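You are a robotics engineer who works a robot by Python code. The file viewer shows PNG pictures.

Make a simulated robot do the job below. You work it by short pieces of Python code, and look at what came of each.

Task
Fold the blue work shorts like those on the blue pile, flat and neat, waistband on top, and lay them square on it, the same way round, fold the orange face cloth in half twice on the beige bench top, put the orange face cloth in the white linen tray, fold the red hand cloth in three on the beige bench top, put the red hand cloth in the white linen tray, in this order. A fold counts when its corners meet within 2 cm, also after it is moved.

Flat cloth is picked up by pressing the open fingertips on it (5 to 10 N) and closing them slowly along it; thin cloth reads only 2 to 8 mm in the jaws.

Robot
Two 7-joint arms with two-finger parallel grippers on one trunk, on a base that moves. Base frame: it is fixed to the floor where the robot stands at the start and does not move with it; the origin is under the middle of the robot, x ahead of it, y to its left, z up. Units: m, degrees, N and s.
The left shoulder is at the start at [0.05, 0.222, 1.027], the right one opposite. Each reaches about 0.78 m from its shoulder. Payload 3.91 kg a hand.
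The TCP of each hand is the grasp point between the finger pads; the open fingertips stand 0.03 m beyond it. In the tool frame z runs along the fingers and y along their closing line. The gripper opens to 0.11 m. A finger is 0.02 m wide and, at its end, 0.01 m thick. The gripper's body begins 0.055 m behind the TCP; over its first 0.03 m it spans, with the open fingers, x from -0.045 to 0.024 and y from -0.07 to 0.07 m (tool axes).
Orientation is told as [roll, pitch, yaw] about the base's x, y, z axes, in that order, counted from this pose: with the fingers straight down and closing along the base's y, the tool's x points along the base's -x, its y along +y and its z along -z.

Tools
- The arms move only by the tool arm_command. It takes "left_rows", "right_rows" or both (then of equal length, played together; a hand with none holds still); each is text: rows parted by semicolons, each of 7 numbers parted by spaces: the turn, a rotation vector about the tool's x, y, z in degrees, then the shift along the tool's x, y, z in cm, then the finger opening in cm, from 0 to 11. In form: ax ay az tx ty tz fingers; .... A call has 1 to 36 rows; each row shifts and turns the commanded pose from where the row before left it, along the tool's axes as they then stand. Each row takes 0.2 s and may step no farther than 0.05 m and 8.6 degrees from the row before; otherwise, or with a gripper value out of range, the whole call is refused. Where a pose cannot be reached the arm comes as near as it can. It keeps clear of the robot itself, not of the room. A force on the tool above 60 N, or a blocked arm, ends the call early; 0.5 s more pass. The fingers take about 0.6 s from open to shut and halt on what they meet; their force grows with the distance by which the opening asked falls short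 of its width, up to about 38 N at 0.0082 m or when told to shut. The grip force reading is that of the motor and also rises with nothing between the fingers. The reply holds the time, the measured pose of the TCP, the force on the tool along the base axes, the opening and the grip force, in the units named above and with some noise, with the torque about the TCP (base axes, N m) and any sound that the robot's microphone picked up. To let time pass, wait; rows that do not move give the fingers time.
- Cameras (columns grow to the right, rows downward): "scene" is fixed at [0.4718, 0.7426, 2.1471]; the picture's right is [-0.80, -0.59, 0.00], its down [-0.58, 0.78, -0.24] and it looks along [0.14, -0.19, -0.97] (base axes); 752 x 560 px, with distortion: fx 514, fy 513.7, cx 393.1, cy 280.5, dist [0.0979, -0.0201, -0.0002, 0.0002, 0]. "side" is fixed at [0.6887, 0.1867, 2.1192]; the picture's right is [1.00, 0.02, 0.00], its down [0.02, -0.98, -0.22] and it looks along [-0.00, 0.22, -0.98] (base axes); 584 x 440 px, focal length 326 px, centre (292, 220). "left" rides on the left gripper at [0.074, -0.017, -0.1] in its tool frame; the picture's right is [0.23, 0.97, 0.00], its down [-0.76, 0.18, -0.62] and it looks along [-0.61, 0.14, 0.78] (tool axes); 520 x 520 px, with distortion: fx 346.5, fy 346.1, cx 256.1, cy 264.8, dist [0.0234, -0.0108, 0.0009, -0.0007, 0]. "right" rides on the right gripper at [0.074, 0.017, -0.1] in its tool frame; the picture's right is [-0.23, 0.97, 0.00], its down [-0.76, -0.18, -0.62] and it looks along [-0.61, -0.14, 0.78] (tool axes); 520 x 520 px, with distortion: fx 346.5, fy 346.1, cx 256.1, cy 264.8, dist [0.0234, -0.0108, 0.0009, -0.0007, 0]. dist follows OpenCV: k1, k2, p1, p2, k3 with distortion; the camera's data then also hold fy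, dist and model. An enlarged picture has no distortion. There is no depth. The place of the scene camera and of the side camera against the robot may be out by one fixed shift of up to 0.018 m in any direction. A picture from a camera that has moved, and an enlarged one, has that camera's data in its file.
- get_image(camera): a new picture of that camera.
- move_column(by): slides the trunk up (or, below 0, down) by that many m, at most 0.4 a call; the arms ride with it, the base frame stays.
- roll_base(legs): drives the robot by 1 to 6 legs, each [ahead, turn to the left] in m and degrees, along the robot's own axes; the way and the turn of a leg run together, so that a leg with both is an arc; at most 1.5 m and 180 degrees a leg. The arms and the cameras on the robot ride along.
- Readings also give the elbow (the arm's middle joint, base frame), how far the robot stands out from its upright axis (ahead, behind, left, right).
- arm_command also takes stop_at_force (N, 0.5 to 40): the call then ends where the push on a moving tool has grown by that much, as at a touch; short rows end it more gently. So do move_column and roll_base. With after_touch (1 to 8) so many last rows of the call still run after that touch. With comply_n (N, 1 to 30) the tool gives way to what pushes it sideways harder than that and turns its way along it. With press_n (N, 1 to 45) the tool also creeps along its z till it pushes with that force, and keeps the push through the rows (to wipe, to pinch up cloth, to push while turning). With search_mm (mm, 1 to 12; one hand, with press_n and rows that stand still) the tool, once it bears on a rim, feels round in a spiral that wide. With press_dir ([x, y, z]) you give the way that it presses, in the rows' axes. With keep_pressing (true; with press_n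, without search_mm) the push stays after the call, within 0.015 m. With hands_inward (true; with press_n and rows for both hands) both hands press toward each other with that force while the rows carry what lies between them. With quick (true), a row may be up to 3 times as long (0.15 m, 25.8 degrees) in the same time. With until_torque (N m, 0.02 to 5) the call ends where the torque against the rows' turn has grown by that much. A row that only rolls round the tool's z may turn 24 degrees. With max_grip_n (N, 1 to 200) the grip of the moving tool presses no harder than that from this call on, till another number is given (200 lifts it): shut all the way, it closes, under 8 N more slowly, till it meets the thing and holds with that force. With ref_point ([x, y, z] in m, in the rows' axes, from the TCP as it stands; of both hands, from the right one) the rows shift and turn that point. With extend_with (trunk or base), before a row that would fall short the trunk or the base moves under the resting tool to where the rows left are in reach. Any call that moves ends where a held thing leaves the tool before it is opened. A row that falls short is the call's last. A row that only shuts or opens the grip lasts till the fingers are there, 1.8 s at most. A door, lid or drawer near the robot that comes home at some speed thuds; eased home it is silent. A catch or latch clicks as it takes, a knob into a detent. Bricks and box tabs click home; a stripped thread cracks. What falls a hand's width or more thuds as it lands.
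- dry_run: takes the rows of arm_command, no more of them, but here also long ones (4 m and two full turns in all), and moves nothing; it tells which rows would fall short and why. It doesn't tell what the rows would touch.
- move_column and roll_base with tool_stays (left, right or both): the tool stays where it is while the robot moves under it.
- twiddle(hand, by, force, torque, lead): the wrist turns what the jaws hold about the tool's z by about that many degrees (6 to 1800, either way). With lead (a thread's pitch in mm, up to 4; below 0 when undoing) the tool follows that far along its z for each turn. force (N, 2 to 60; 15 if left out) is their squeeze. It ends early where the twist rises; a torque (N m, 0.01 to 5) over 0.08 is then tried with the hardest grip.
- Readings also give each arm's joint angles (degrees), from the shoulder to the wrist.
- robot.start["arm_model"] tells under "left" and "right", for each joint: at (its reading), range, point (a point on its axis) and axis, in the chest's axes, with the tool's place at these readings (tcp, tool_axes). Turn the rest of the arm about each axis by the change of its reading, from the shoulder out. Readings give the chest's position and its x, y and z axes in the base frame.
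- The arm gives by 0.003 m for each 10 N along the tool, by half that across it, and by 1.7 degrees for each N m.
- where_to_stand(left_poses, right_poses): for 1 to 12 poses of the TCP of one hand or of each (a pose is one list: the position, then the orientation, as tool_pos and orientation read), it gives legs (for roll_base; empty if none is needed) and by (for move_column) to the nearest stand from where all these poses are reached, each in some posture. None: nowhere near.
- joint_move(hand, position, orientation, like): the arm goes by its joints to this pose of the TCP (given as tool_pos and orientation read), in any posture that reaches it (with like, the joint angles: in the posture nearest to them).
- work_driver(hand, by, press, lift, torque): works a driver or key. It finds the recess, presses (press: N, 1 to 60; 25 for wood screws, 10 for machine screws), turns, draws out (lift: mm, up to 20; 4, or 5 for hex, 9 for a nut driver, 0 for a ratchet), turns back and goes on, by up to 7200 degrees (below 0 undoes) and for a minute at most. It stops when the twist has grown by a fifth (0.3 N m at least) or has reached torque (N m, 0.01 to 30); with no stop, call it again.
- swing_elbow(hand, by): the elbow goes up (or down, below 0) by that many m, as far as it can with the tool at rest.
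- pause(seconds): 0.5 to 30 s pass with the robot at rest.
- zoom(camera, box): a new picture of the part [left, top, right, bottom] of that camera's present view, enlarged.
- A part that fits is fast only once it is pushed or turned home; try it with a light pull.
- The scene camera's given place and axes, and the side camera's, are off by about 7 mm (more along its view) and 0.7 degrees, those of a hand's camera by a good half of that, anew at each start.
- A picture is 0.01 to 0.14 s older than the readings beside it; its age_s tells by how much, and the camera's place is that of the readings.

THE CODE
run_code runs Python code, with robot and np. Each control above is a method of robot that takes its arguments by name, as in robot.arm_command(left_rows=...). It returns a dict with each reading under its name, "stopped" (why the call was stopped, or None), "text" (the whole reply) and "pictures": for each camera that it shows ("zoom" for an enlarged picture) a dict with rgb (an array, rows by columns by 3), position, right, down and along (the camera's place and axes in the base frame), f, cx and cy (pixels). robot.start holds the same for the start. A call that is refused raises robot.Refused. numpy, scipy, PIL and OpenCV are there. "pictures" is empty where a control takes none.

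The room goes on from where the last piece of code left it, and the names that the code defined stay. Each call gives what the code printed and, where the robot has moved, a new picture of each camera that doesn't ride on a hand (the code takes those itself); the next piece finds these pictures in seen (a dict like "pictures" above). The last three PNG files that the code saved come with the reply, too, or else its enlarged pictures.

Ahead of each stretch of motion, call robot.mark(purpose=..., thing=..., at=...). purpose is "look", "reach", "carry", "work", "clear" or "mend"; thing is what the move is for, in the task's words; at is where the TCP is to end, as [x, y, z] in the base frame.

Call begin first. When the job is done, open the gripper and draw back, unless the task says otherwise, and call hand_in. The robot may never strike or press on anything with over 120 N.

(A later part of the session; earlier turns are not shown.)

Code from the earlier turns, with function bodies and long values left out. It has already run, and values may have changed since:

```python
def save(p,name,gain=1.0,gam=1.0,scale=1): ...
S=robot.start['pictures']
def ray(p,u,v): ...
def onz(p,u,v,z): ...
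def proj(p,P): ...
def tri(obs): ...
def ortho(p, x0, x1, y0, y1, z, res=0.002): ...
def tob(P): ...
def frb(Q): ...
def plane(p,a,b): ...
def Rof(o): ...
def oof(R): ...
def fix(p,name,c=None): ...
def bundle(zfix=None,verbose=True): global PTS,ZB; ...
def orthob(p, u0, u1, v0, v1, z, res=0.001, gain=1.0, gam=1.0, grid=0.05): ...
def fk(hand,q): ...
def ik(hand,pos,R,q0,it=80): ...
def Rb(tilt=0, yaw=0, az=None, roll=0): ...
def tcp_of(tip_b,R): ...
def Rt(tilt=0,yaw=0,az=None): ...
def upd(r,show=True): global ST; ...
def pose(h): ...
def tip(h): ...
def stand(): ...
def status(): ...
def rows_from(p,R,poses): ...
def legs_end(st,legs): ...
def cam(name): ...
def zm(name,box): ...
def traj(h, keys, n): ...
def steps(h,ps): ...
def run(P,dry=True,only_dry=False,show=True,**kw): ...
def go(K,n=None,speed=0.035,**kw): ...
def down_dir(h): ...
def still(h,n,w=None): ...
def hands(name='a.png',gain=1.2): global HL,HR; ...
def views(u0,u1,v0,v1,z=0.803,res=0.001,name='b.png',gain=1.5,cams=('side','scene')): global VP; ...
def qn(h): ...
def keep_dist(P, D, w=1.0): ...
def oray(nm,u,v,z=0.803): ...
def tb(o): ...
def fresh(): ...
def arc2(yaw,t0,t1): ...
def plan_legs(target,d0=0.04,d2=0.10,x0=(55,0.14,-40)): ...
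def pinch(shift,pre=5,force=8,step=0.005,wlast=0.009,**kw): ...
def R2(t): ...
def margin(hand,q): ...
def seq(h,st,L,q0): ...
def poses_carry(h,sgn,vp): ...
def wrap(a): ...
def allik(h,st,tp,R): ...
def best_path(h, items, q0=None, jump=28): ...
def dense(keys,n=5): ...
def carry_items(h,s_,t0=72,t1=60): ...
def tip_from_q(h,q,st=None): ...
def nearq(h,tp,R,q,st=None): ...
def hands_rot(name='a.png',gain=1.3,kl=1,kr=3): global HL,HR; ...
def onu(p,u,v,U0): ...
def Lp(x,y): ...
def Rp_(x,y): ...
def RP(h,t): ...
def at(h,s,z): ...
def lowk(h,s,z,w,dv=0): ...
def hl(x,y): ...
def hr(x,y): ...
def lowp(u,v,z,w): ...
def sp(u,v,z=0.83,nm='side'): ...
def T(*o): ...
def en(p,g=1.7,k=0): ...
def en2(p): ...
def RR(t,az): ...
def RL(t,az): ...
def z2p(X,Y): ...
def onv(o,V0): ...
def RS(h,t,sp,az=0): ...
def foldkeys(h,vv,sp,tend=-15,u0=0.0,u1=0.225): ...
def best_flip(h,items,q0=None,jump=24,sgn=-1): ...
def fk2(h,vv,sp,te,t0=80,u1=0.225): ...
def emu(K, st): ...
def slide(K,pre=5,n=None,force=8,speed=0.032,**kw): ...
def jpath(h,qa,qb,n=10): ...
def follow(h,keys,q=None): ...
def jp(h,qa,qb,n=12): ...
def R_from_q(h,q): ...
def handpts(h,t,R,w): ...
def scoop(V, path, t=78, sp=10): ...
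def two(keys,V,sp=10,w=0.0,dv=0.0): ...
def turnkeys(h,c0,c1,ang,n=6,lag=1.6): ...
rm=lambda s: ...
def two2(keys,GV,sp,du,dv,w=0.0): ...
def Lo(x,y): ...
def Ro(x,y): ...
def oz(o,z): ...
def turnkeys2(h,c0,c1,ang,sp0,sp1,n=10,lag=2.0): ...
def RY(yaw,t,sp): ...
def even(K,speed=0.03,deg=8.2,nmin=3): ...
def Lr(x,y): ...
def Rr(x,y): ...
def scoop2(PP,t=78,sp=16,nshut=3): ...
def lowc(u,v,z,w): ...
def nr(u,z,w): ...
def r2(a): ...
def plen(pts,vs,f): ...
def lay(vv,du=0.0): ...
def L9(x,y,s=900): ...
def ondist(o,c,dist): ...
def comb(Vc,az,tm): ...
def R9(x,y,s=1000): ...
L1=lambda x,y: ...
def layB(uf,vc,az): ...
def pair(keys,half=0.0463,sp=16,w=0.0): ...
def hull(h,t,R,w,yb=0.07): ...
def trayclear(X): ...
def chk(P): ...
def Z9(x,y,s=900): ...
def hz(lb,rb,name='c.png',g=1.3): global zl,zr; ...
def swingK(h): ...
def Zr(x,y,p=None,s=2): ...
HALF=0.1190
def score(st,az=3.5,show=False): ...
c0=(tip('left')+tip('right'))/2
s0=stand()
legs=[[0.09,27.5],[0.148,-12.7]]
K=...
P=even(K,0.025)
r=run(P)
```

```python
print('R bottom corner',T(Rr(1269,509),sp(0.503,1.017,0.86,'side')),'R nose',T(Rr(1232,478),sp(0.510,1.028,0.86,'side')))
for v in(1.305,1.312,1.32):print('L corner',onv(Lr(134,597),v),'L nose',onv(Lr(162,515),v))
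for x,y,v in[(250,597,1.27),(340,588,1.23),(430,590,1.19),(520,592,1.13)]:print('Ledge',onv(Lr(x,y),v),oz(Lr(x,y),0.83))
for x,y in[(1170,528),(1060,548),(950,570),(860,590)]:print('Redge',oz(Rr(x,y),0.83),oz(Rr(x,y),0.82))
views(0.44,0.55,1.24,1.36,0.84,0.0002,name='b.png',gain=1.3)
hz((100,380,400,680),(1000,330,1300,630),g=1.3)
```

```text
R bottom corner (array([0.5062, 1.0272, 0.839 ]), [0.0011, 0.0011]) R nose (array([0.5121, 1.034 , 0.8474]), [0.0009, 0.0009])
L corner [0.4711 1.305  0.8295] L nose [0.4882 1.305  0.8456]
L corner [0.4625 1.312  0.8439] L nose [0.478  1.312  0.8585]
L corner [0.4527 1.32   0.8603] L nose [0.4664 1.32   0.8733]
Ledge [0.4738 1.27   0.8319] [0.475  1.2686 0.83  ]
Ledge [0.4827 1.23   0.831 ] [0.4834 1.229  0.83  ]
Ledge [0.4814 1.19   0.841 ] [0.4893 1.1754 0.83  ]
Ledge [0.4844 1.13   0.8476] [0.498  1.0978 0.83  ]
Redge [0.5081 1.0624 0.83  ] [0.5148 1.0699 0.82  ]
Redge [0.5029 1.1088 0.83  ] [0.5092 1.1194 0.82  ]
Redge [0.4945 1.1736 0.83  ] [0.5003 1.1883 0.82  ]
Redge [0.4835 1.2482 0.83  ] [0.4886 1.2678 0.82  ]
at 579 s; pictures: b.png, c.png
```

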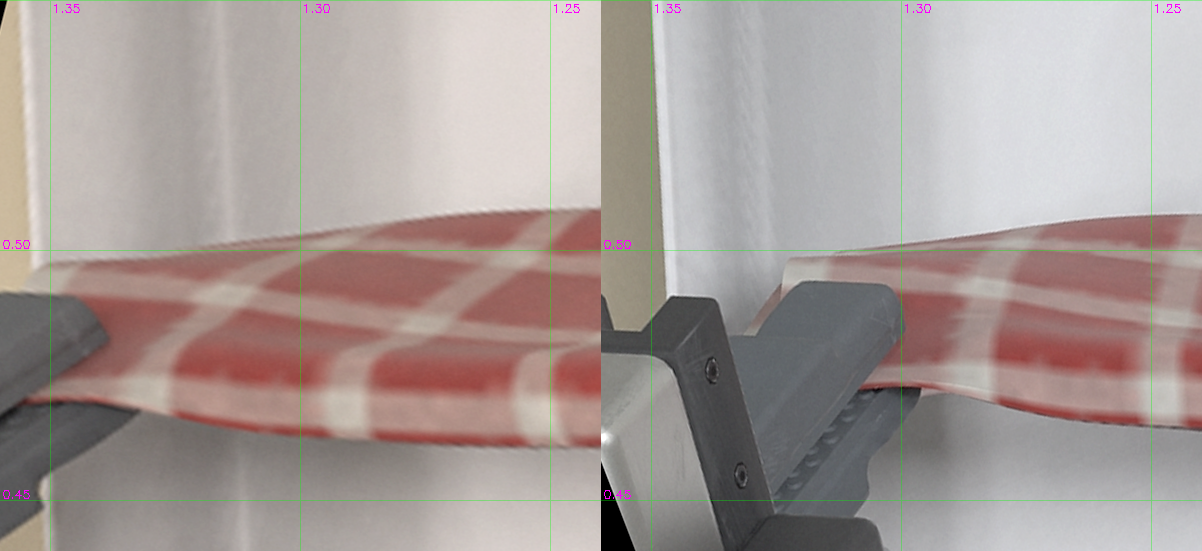

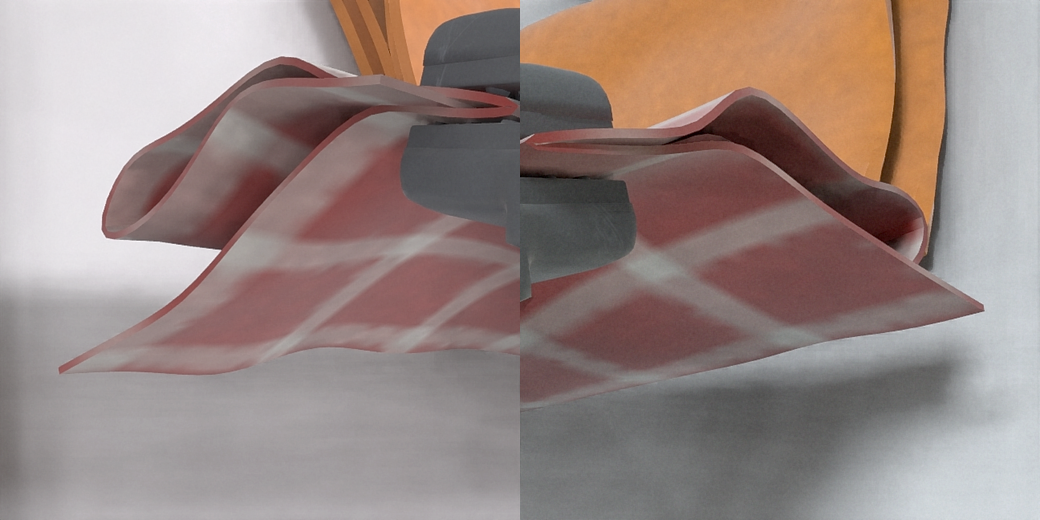

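```python
robot.mark(purpose='carry',thing='red hand cloth',at=frb([0.437,1.288,0.89]).tolist())
def lay(keys,half=HALF,vc=1.1665):
    K={'left':[],'right':[]}
    for k in keys:
        f,ul,zl_,ur,zr_,t=k[:6];w=k[6] if len(k)>6 else 0.0
        az=np.degrees(np.arcsin((ur-ul)/2/half));dv=half*np.cos(np.radians(az))
        K['left'].append((f,[ul,vc+dv,zl_],RS('left',t,12,az),w));K['right'].append((f,[ur,vc-dv,zr_],RS('right',t,12,az),w))
    return K
K=lay([(0.3,0.486,0.893,0.487,0.889,39),(0.55,0.477,0.881,0.480,0.877,36),(0.78,0.465,0.872,0.470,0.867,33),(1,0.452,0.863,0.460,0.858,30)])
P=even(K,0.009);chk(P)
r=run(P)
S['side']=cam('side');S['scene']=cam('scene')
views(0.35,0.60,0.96,1.38,0.815,0.0006,name='b.png',gain=1.3)
hands_rot(gain=1.1)
hz((100,280,420,600),(1000,260,1320,580),g=1.3)
```

```text
[('left', [0.475, 1.285, 0.909], 0.058, 0.898), ('right', [0.486, 1.048, 0.907], 0.056, 0.896)]
[('left', [0.481, 1.285, 0.903], 0.054, 0.892), ('right', [0.487, 1.048, 0.9], 0.051, 0.889)]
[('left', [0.486, 1.285, 0.895], 0.05, 0.884), ('right', [0.487, 1.048, 0.891], 0.046, 0.88)]
[('left', [0.483, 1.285, 0.887], 0.046, 0.877), ('right', [0.485, 1.048, 0.883], 0.043, 0.873)]
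[('left', [0.477, 1.285, 0.881], 0.043, 0.871), ('right', [0.48, 1.048, 0.877], 0.042, 0.867)]
[('left', [0.47, 1.285, 0.876], 0.042, 0.865), ('right', [0.474, 1.048, 0.871], 0.04, 0.861)]
[('left', [0.463, 1.285, 0.871], 0.041, 0.861), ('right', [0.468, 1.048, 0.865], 0.039, 0.856)]
[('left', [0.456, 1.285, 0.865], 0.039, 0.856), ('right', [0.463, 1.048, 0.86], 0.038, 0.851)]
[('left', [0.452, 1.285, 0.863], 0.038, 0.854), ('right', [0.46, 1.048, 0.858], 0.038, 0.849)]
t 581.7 stand [-0.153  0.828 13.3    1.095]
  left tip [0.4515 1.286  0.8634] ori [30.4, -10.1, -78.4] F [3.1, 0.8, -0.6] w 0.0032 g 38.5 q [  71   26  -38   36   63  -73 -108] el [0.07 1.23 1.02]
  right tip [0.4599 1.0476 0.8579] ori [-30.5, -10.5, 113.4] F [-1.5, 0.6, -0.1] w 0.0032 g 38.3 q [ 66 -13 -47  46  22 -76 -38] el [0.19 0.77 0.99]
at 582 s; pictures: scene, side, b.png, a.png, c.png
```

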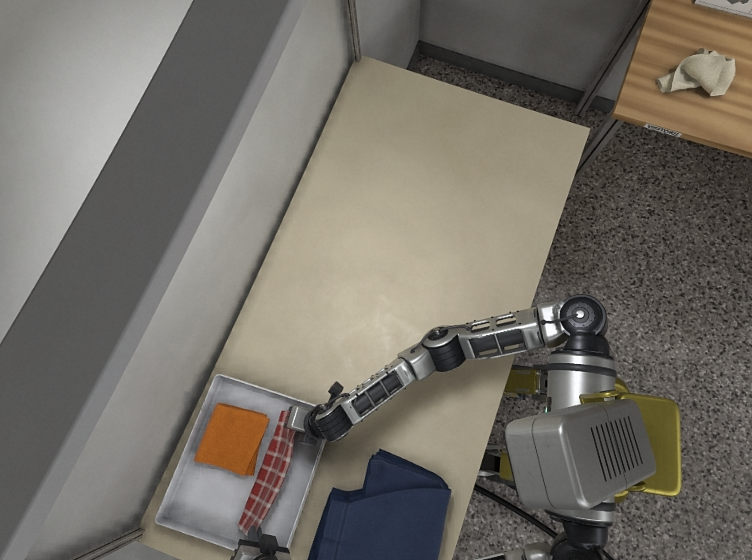

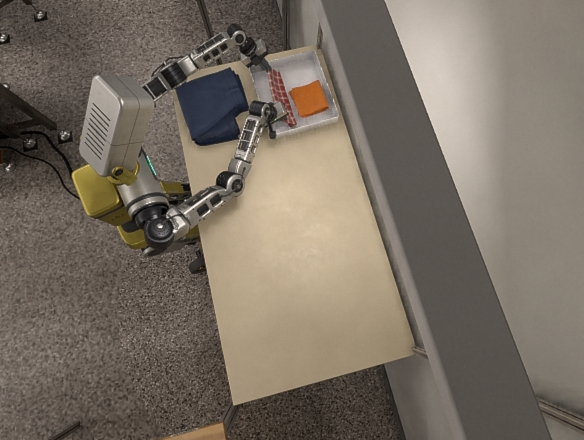

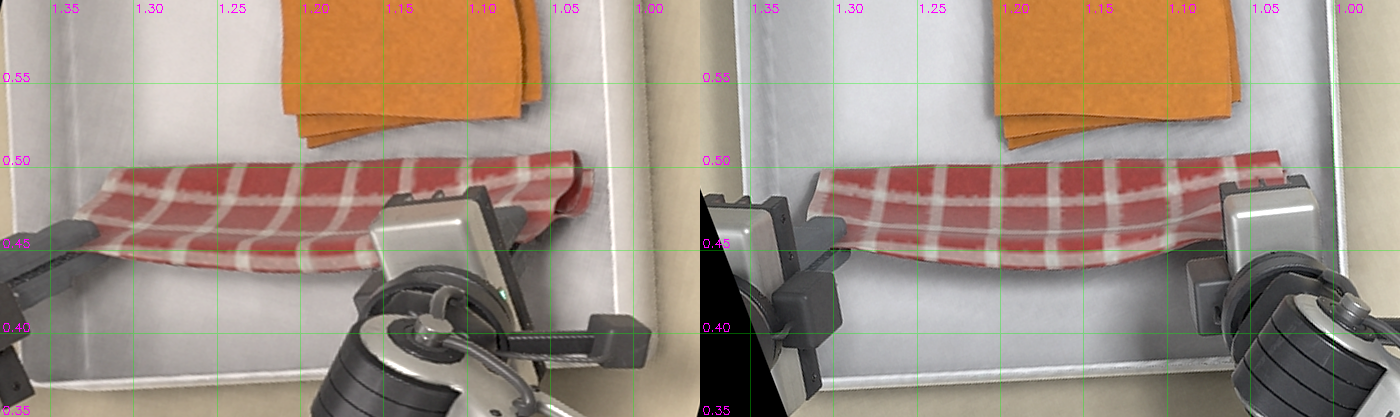

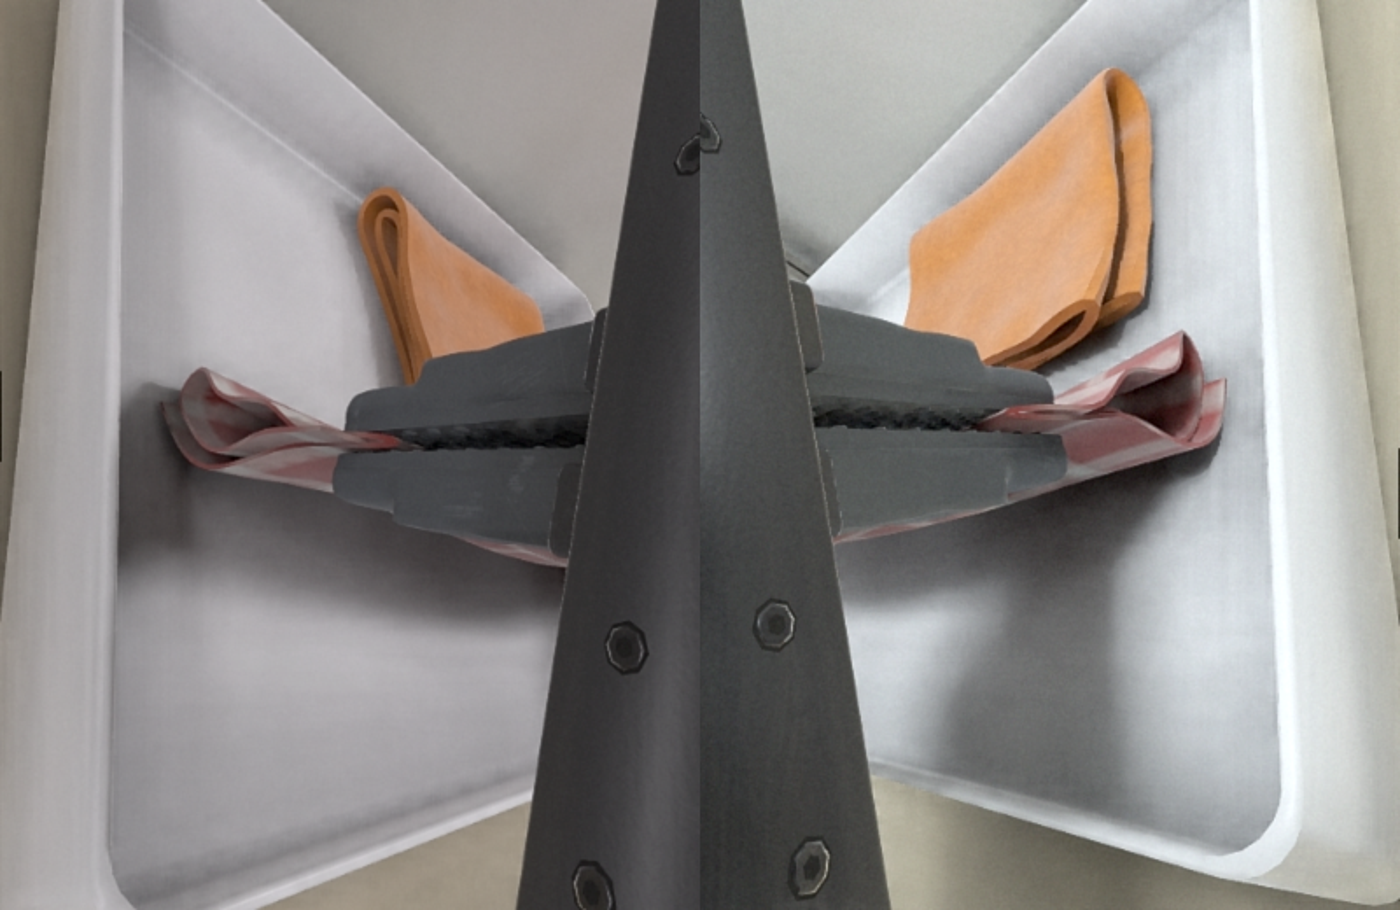

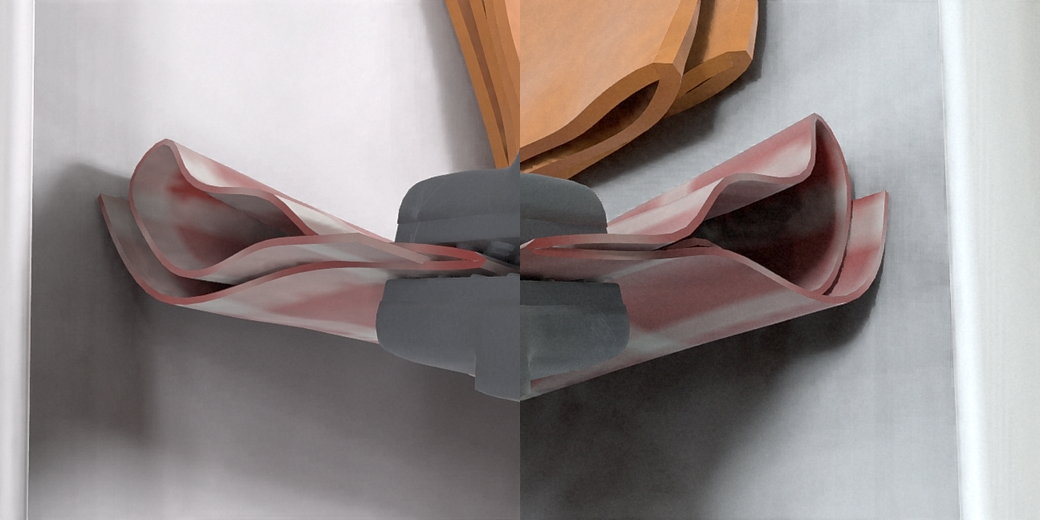

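```python
robot.mark(purpose='carry',thing='red hand cloth',at=frb([0.408,1.29,0.848]).tolist())
K=lay([(0.35,0.439,0.851,0.448,0.847,29),(0.7,0.428,0.836,0.438,0.834,28),(1,0.421,0.821,0.432,0.821,28)],vc=1.166)
P=even(K,0.011);chk(P)
r=run(P)
S['side']=cam('side');S['scene']=cam('scene')
views(0.35,0.60,0.96,1.38,0.808,0.0006,name='b.png',gain=1.3)
hands_rot(gain=1.1)
hz((160,180,480,500),(960,160,1280,480),g=1.3)
```

```text
[('left', [0.448, 1.286, 0.86], 0.037, 0.851), ('right', [0.456, 1.047, 0.855], 0.037, 0.846)]
[('left', [0.44, 1.285, 0.852], 0.034, 0.843), ('right', [0.449, 1.047, 0.848], 0.028, 0.839)]
[('left', [0.433, 1.285, 0.844], 0.024, 0.835), ('right', [0.443, 1.047, 0.841], 0.02, 0.832)]
[('left', [0.428, 1.285, 0.835], 0.015, 0.827), ('right', [0.438, 1.047, 0.833], 0.012, 0.825)]
[('left', [0.423, 1.285, 0.826], 0.008, 0.817), ('right', [0.434, 1.047, 0.825], 0.006, 0.816)]
[('left', [0.421, 1.285, 0.821], 0.003, 0.812), ('right', [0.432, 1.047, 0.821], 0.001, 0.812)]
t 583.3 stand [-0.153  0.828 13.3    1.095]
  left tip [0.4214 1.2847 0.8205] ori [28.9, -10.9, -78.1] F [2.1, 0.3, 2.0] w 0.0032 g 38.4 q [  62   31  -36   47   64  -72 -105] el [0.04 1.25 0.98]
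  right tip [0.4317 1.0473 0.8217] ori [-28.7, -10.6, 113.7] F [1.6, 0.4, 2.0] w 0.0032 g 38.3 q [ 60 -12 -49  53  20 -77 -36] el [0.18 0.76 0.96]
at 583 s; pictures: scene, side, b.png, a.png, c.png
```

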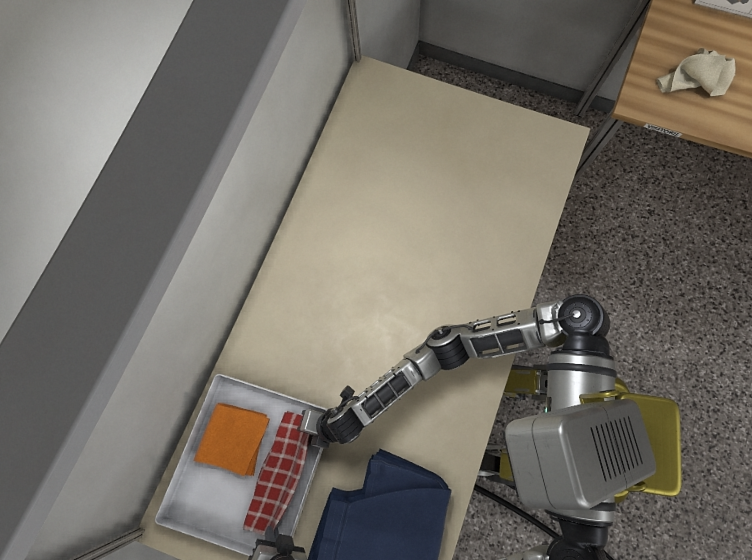

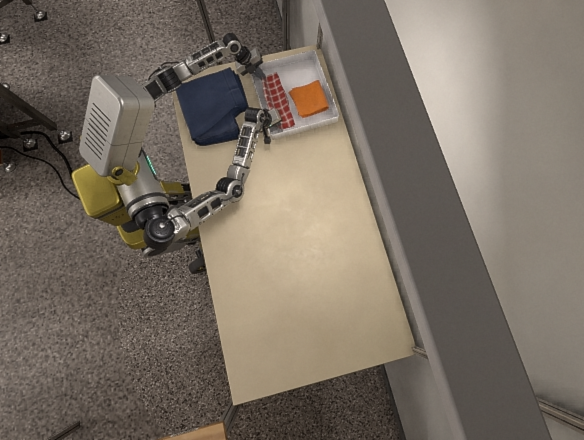

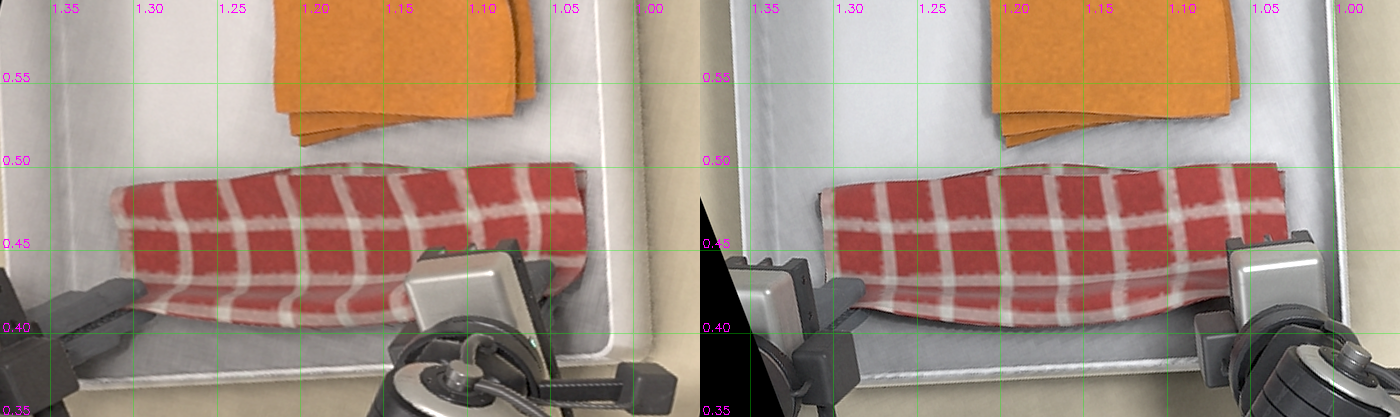

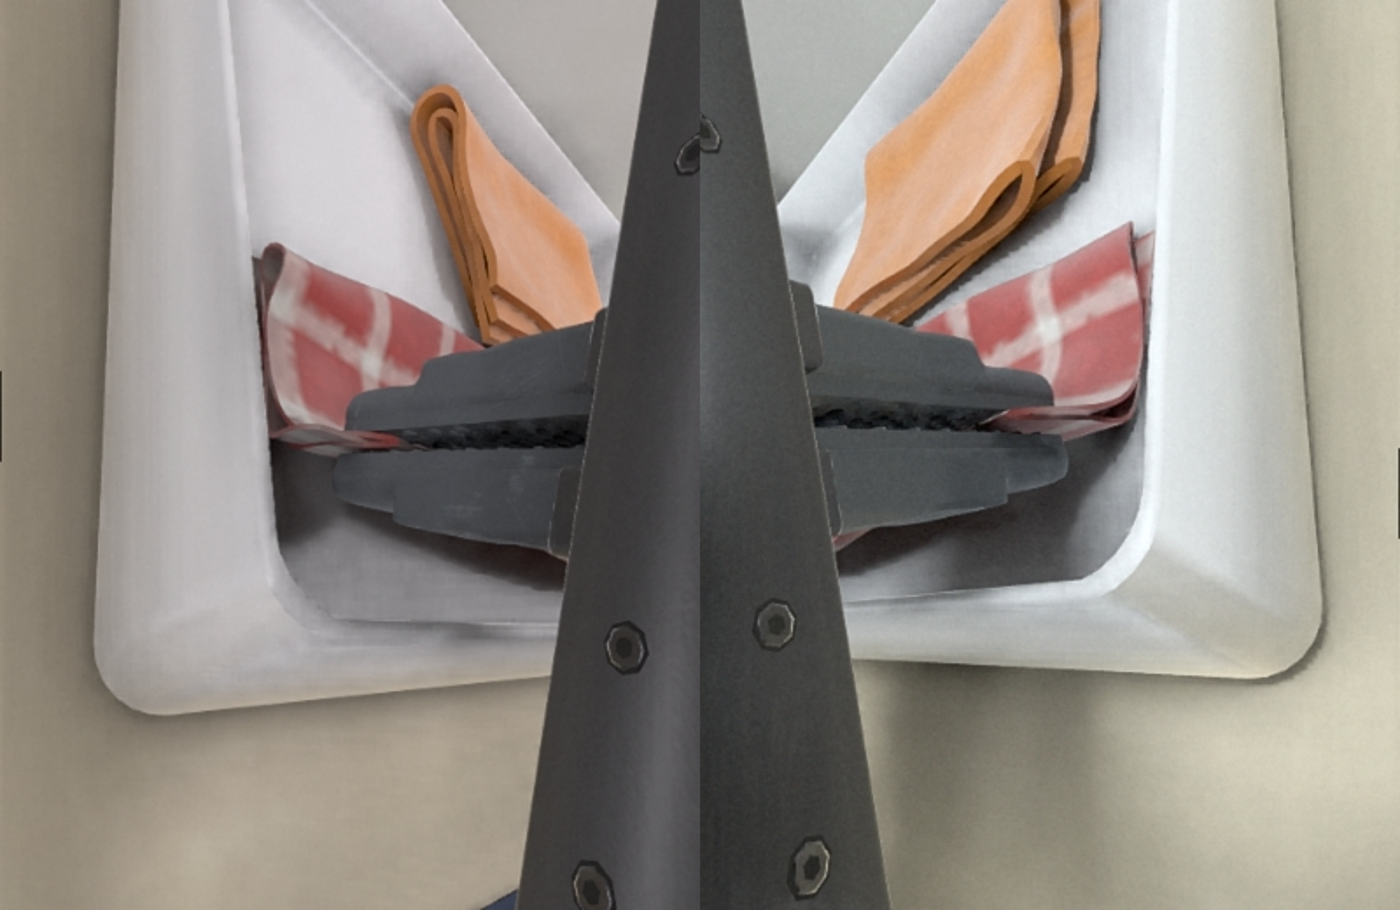

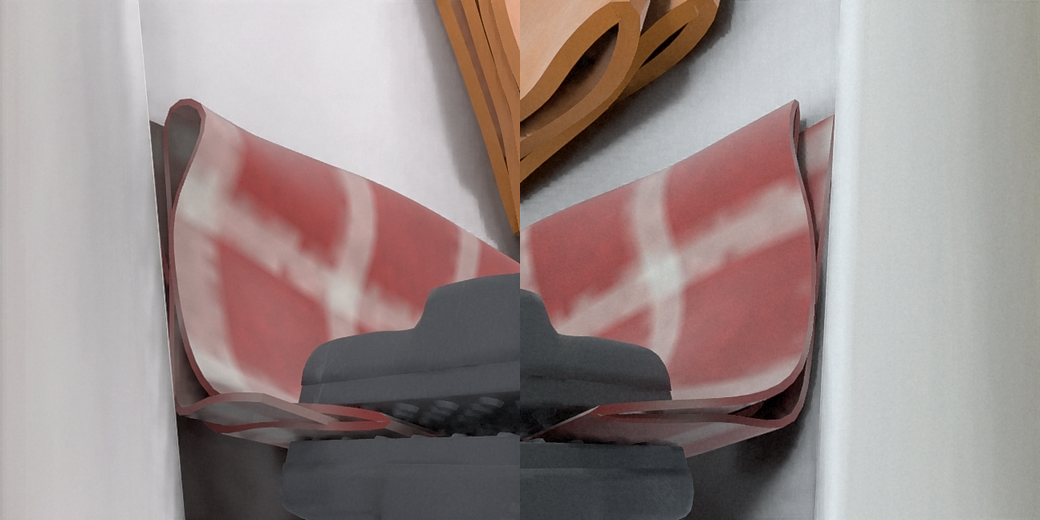

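```python
robot.mark(purpose='clear',thing='red hand cloth',at=frb([0.41,1.29,0.93]).tolist())
az=2.6;P={}
for h in('left','right'):
    t0=tip(h);fw=np.array([np.cos(np.radians(az)),np.sin(np.radians(az)),0]);s=1 if h=='left' else -1
    rows=[]
    for du,z,t,w in[(0.001,0.821,27,0.016),(-0.001,0.822,24,0.028),(-0.006,0.825,21,0.036),(-0.011,0.832,19,0.04),(-0.016,0.841,19,0.04),(-0.021,0.853,21,0.04),(-0.025,0.870,24,0.04),(-0.029,0.895,29,0.04),(-0.032,0.910,32,0.04)]:
        R=RS(h,t,12,az);yu=fw*np.cos(np.radians(t))+np.array([0,0,np.sin(np.radians(t))])
        p=np.array([t0[0]-0.0015,t0[1]+s*0.08*(z-0.821),z])+fw*du+yu*w/2
        rows.append((tcp_of(p,R),R,w))
    P[h]=rows
chk(P);run(P,only_dry=True)
```

```text
[('left', [0.428, 1.285, 0.825], 0.009, 0.815), ('right', [0.438, 1.048, 0.825], 0.007, 0.815)]
[('left', [0.432, 1.285, 0.828], 0.011, 0.816), ('right', [0.442, 1.048, 0.828], 0.009, 0.816)]
[('left', [0.431, 1.285, 0.831], 0.009, 0.819), ('right', [0.441, 1.047, 0.831], 0.007, 0.819)]
[('left', [0.428, 1.286, 0.839], 0.009, 0.827), ('right', [0.438, 1.047, 0.839], 0.007, 0.827)]
[('left', [0.423, 1.286, 0.848], 0.007, 0.836), ('right', [0.433, 1.046, 0.848], 0.005, 0.836)]
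[('left', [0.418, 1.287, 0.86], 0.014, 0.847), ('right', [0.428, 1.045, 0.86], 0.012, 0.847)]
[('left', [0.413, 1.288, 0.878], 0.016, 0.864), ('right', [0.423, 1.043, 0.878], 0.014, 0.864)]
[('left', [0.408, 1.29, 0.905], 0.033, 0.888), ('right', [0.419, 1.041, 0.905], 0.032, 0.888)]
[('left', [0.405, 1.291, 0.921], 0.047, 0.903), ('right', [0.415, 1.039, 0.921], 0.046, 0.903)]
DRY: every row is in reach {'left': array([0.026, 5.   ]), 'right': array([0.026, 5.   ])}
at 583 s; pictures: scene, side
```

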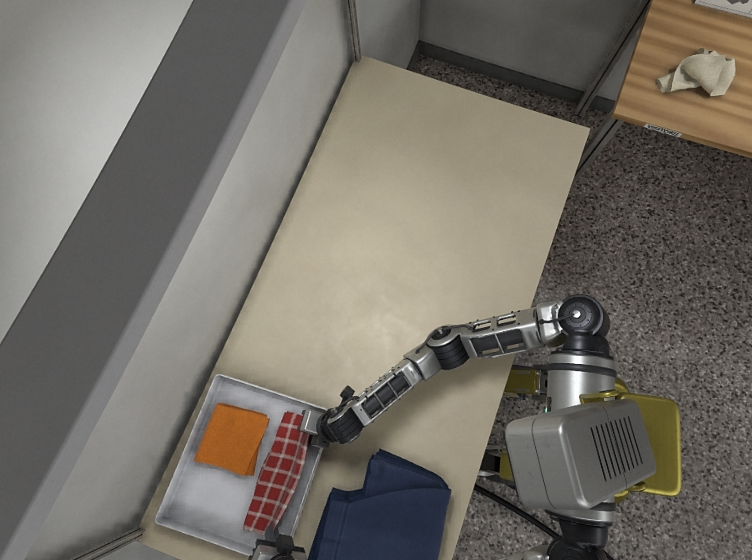

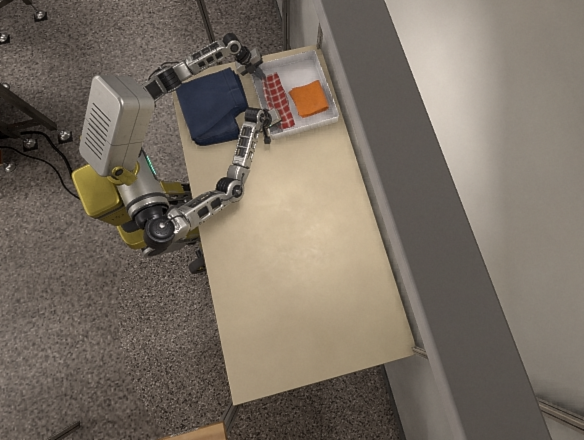

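```python
P={}
for h in('left','right'):
    t0=tip(h);fw=np.array([np.cos(np.radians(az)),np.sin(np.radians(az)),0]);s=1 if h=='left' else -1
    R=RS(h,22,12,az);p0=tcp_of(t0+fw*0.002,R)
    rows=[(p0,R,0.0),(p0,R,0.015)]
    for du,z,t,w in[(-0.005,0.821,20,0.022),(-0.008,0.826,19,0.028),(-0.012,0.833,19,0.032),(-0.016,0.842,19,0.034),(-0.021,0.854,21,0.036),(-0.025,0.871,24,0.04),(-0.029,0.895,29,0.045),(-0.032,0.910,32,0.05)]:
        R=RS(h,t,12,az);yu=fw*np.cos(np.radians(t))+np.array([0,0,np.sin(np.radians(t))])
        p=np.array([t0[0]-0.0015,t0[1]+s*0.08*(z-0.821),z])+fw*du+yu*w/2
        rows.append((tcp_of(p,R),R,w))
    P[h]=rows
chk(P);r=run(P)
S['side']=cam('side');S['scene']=cam('scene')
views(0.35,0.60,0.96,1.38,0.808,0.0006,name='b.png',gain=1.3)
hands_rot(gain=1.1)
```

```text
[('left', [0.423, 1.285, 0.821], 0.011, 0.813), ('right', [0.434, 1.047, 0.822], 0.009, 0.814)]
[('left', [0.423, 1.285, 0.821], 0.008, 0.812), ('right', [0.434, 1.047, 0.822], 0.007, 0.813)]
[('left', [0.425, 1.285, 0.825], 0.01, 0.816), ('right', [0.435, 1.048, 0.825], 0.008, 0.816)]
[('left', [0.425, 1.285, 0.831], 0.009, 0.821), ('right', [0.435, 1.047, 0.831], 0.007, 0.821)]
[('left', [0.423, 1.286, 0.838], 0.008, 0.828), ('right', [0.433, 1.046, 0.838], 0.006, 0.828)]
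[('left', [0.42, 1.286, 0.848], 0.007, 0.837), ('right', [0.43, 1.046, 0.848], 0.006, 0.837)]
[('left', [0.416, 1.287, 0.86], 0.015, 0.848), ('right', [0.426, 1.044, 0.86], 0.013, 0.848)]
[('left', [0.413, 1.288, 0.879], 0.016, 0.865), ('right', [0.423, 1.043, 0.879], 0.014, 0.865)]
[('left', [0.411, 1.29, 0.906], 0.033, 0.888), ('right', [0.421, 1.041, 0.906], 0.032, 0.888)]
[('left', [0.409, 1.291, 0.923], 0.047, 0.903), ('right', [0.419, 1.04, 0.923], 0.046, 0.903)]
t 586.0 stand [-0.153  0.828 13.3    1.095]
  left tip [0.4086 1.2906 0.9233] ori [32.3, -10.0, -78.0] F [3.0, -0.4, -0.9] w 0.0504 g 0.1 q [ 66  38 -35  60  66 -81 -97] el [0.03 1.28 1.01]
  right tip [0.4191 1.039  0.923 ] ori [-32.3, -10.4, 114.4] F [0.5, 1.0, 0.7] w 0.0504 g 0.0 q [ 66 -10 -46  66  21 -91 -34] el [0.2  0.75 0.99]
at 586 s; pictures: scene, side, b.png, a.png
```

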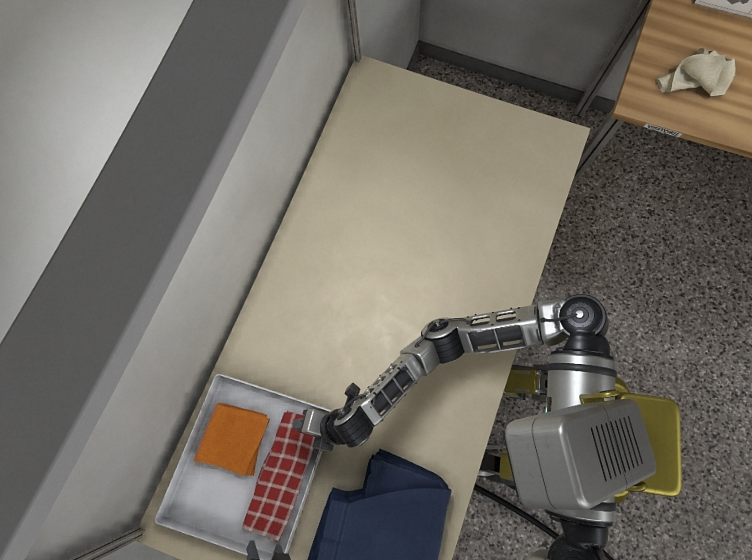

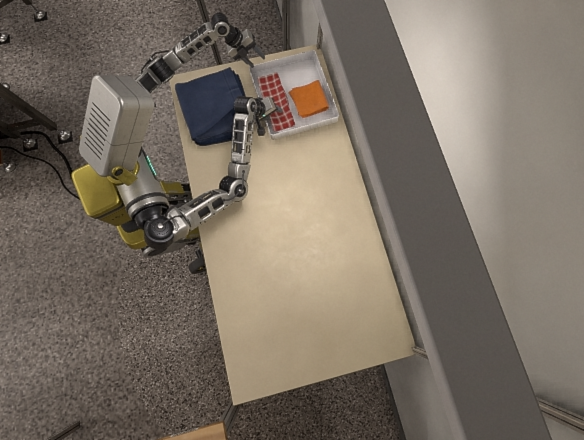

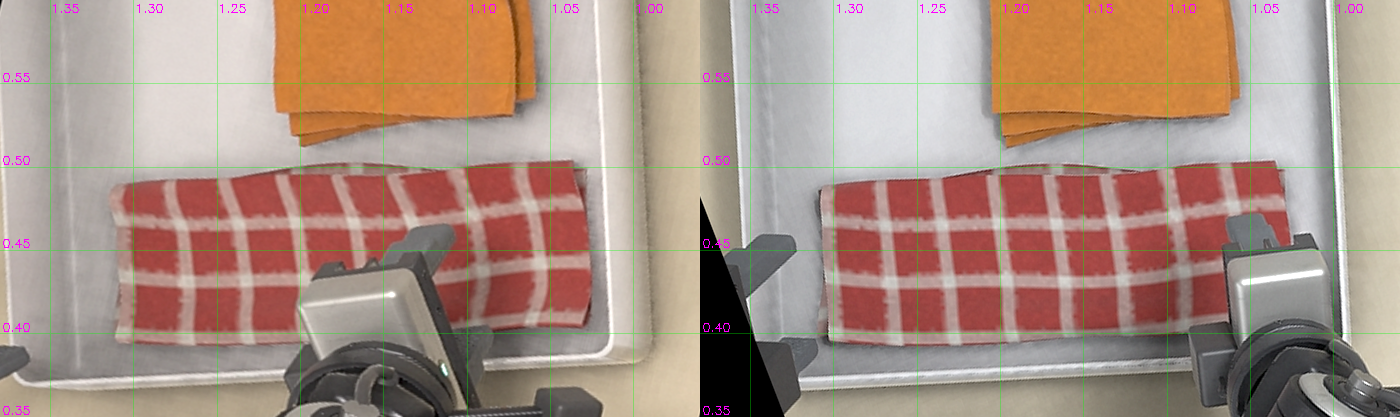

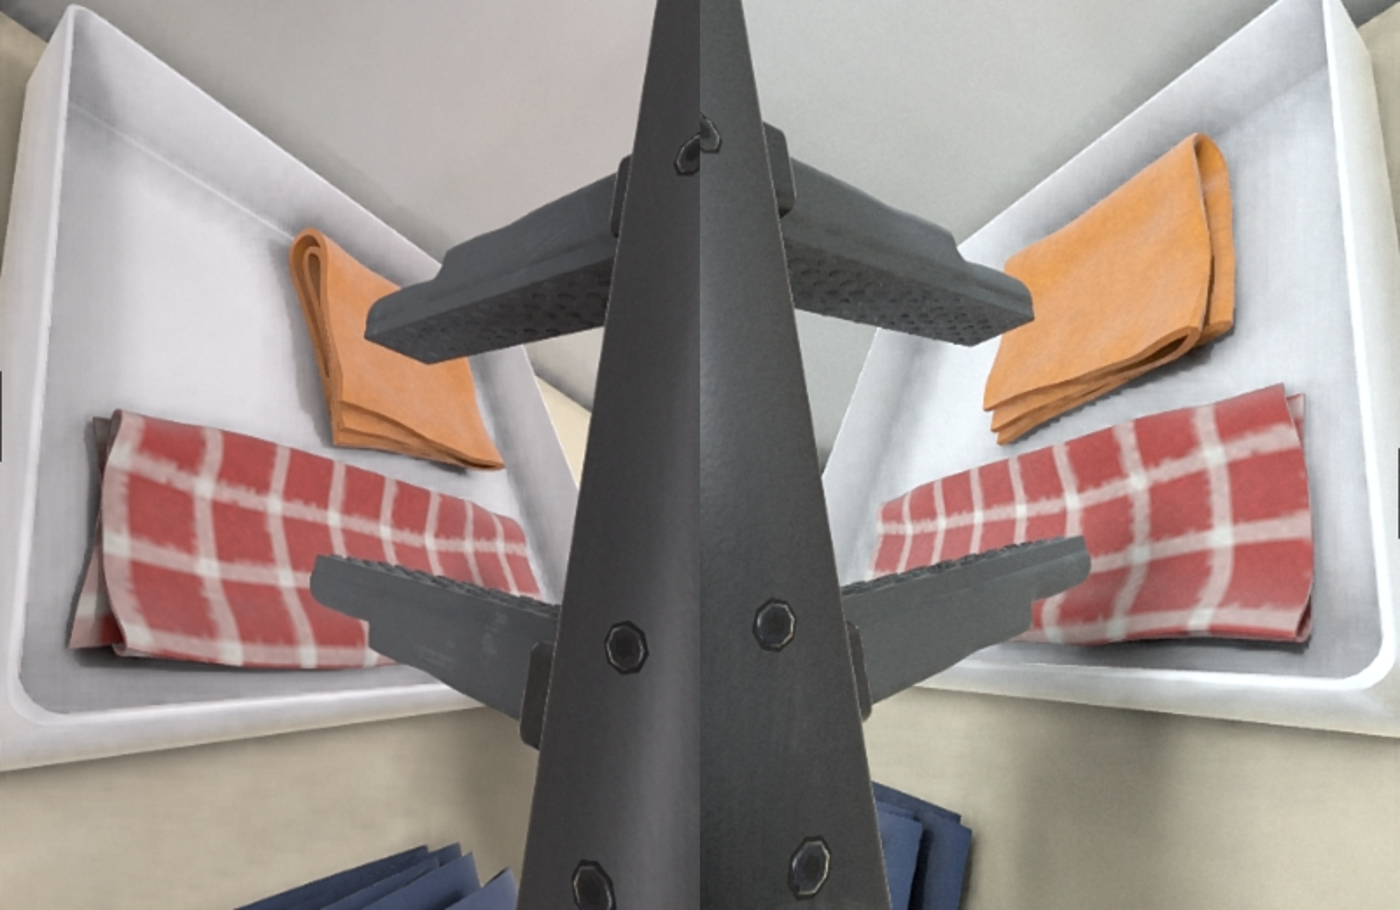

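```python
hz((30,380,340,690),(1060,360,1370,670),g=1.5)
views(0.37,0.52,1.25,1.34,0.808,0.00025,name='b.png',gain=1.3)
print('L inner',T(Lr(68,648),sp(0.400,1.311,0.808,'scene')),'L near nose',T(Lr(116,655),sp(0.395,1.303,0.808,'scene')))
print('L far',oz(Lr(93,416),0.805),'L top nose',T(Lr(116,409),sp(0.489,1.305,0.808,'scene')))
views(0.37,0.52,0.99,1.08,0.808,0.00025,name='a.png',gain=1.3)
print('R far',oz(Rr(1304,393),0.805),'R top nose',T(Rr(1283,383),sp(0.503,1.036,0.808,'side')),'R near nose',T(Rr(1298,641),sp(0.404,1.029,0.808,'side')))
```

```text
L inner (array([0.3988, 1.311 , 0.806 ]), [0.0015, 0.0015]) L near nose (array([0.3934, 1.3008, 0.8149]), [0.0008, 0.0008])
L far [0.4854 1.3099 0.805 ] L top nose (array([0.4884, 1.3042, 0.8098]), [0.0004, 0.0004])
R far [0.4996 1.028  0.805 ] R top nose (array([0.5025, 1.0337, 0.8107]), [0.0007, 0.0007]) R near nose (array([0.4029, 1.0223, 0.8192]), [0.0008, 0.0008])
at 586 s; pictures: c.png, b.png, a.png
```

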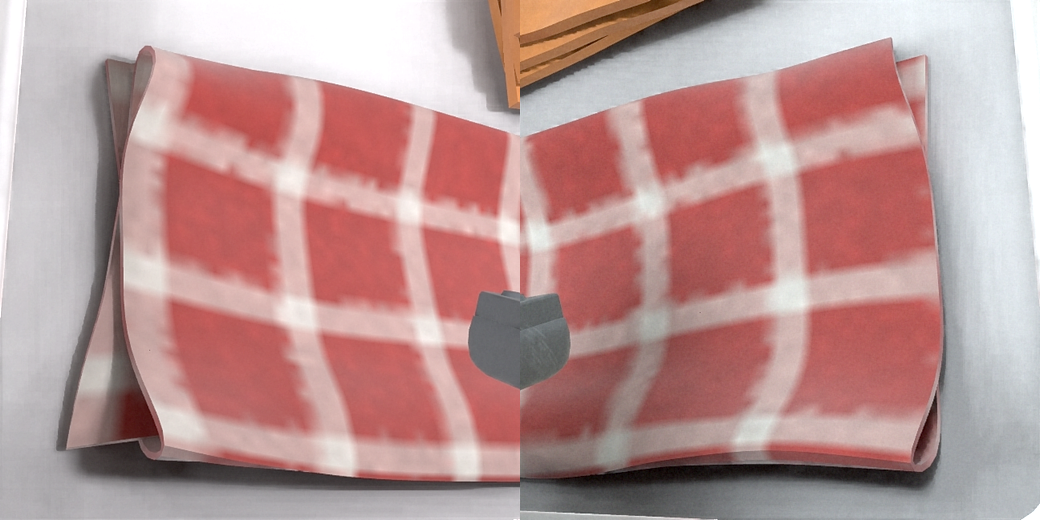

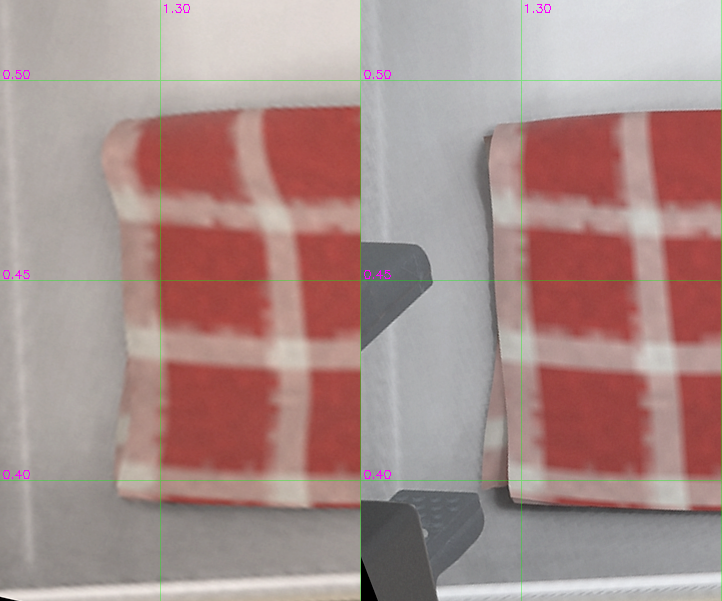

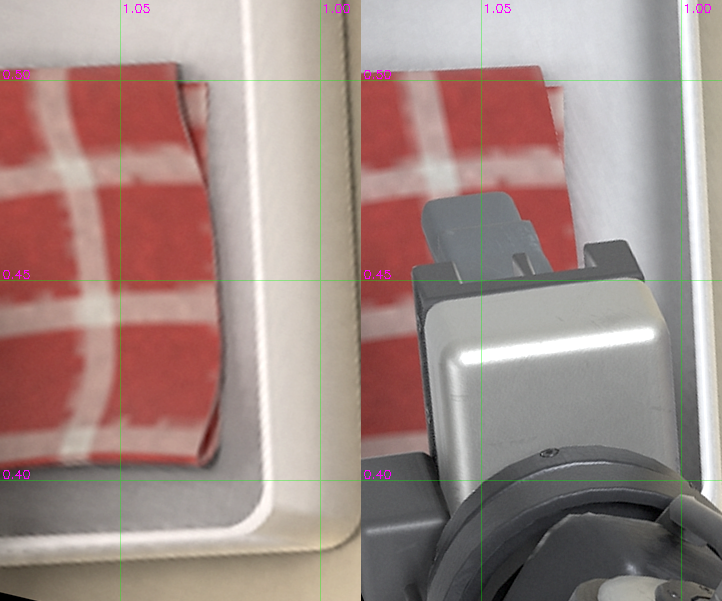

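```python
robot.mark(purpose='clear',thing='red hand cloth',at=frb([0.27,1.20,1.11]).tolist())
K={'left':[(0.45,[0.375,1.265,1.01],RS('left',42,12,5),0.07),(1,[0.29,1.20,1.10],RS('left',56,12,8),0.08)],
   'right':[(0.45,[0.395,0.985,1.01],RS('right',44,12,6),0.07),(1,[0.345,0.86,1.10],RS('right',60,12,12),0.08)]}
r=run(even(K,0.04))
S['side']=cam('side');S['scene']=cam('scene')
views(0.33,0.72,0.95,1.39,0.808,0.0006,name='b.png',gain=1.15)
views(-0.03,0.39,0.97,1.41,0.86,0.0006,name='a.png',gain=2.2)
hands_rot('c.png',gain=1.2)
```

```text
t 588.1 stand [-0.153  0.828 13.3    1.095]
  left tip [0.2902 1.2    1.0998] ori [56.8, -6.4, -76.7] F [2.9, 1.4, -1.0] w 0.0794 g 0.1 q [ 56  57 -19 118  66 -83 -60] el [-0.07  1.33  1.02]
  right tip [0.3448 0.8611 1.1006] ori [-60.8, -5.5, 128.0] F [-0.9, 0.6, 2.1] w 0.0803 g 0.2 q [  66   22  -38  128   31 -108  -37] el [0.23 0.59 1.  ]
at 588 s; pictures: scene, side, b.png, a.png, c.png
```

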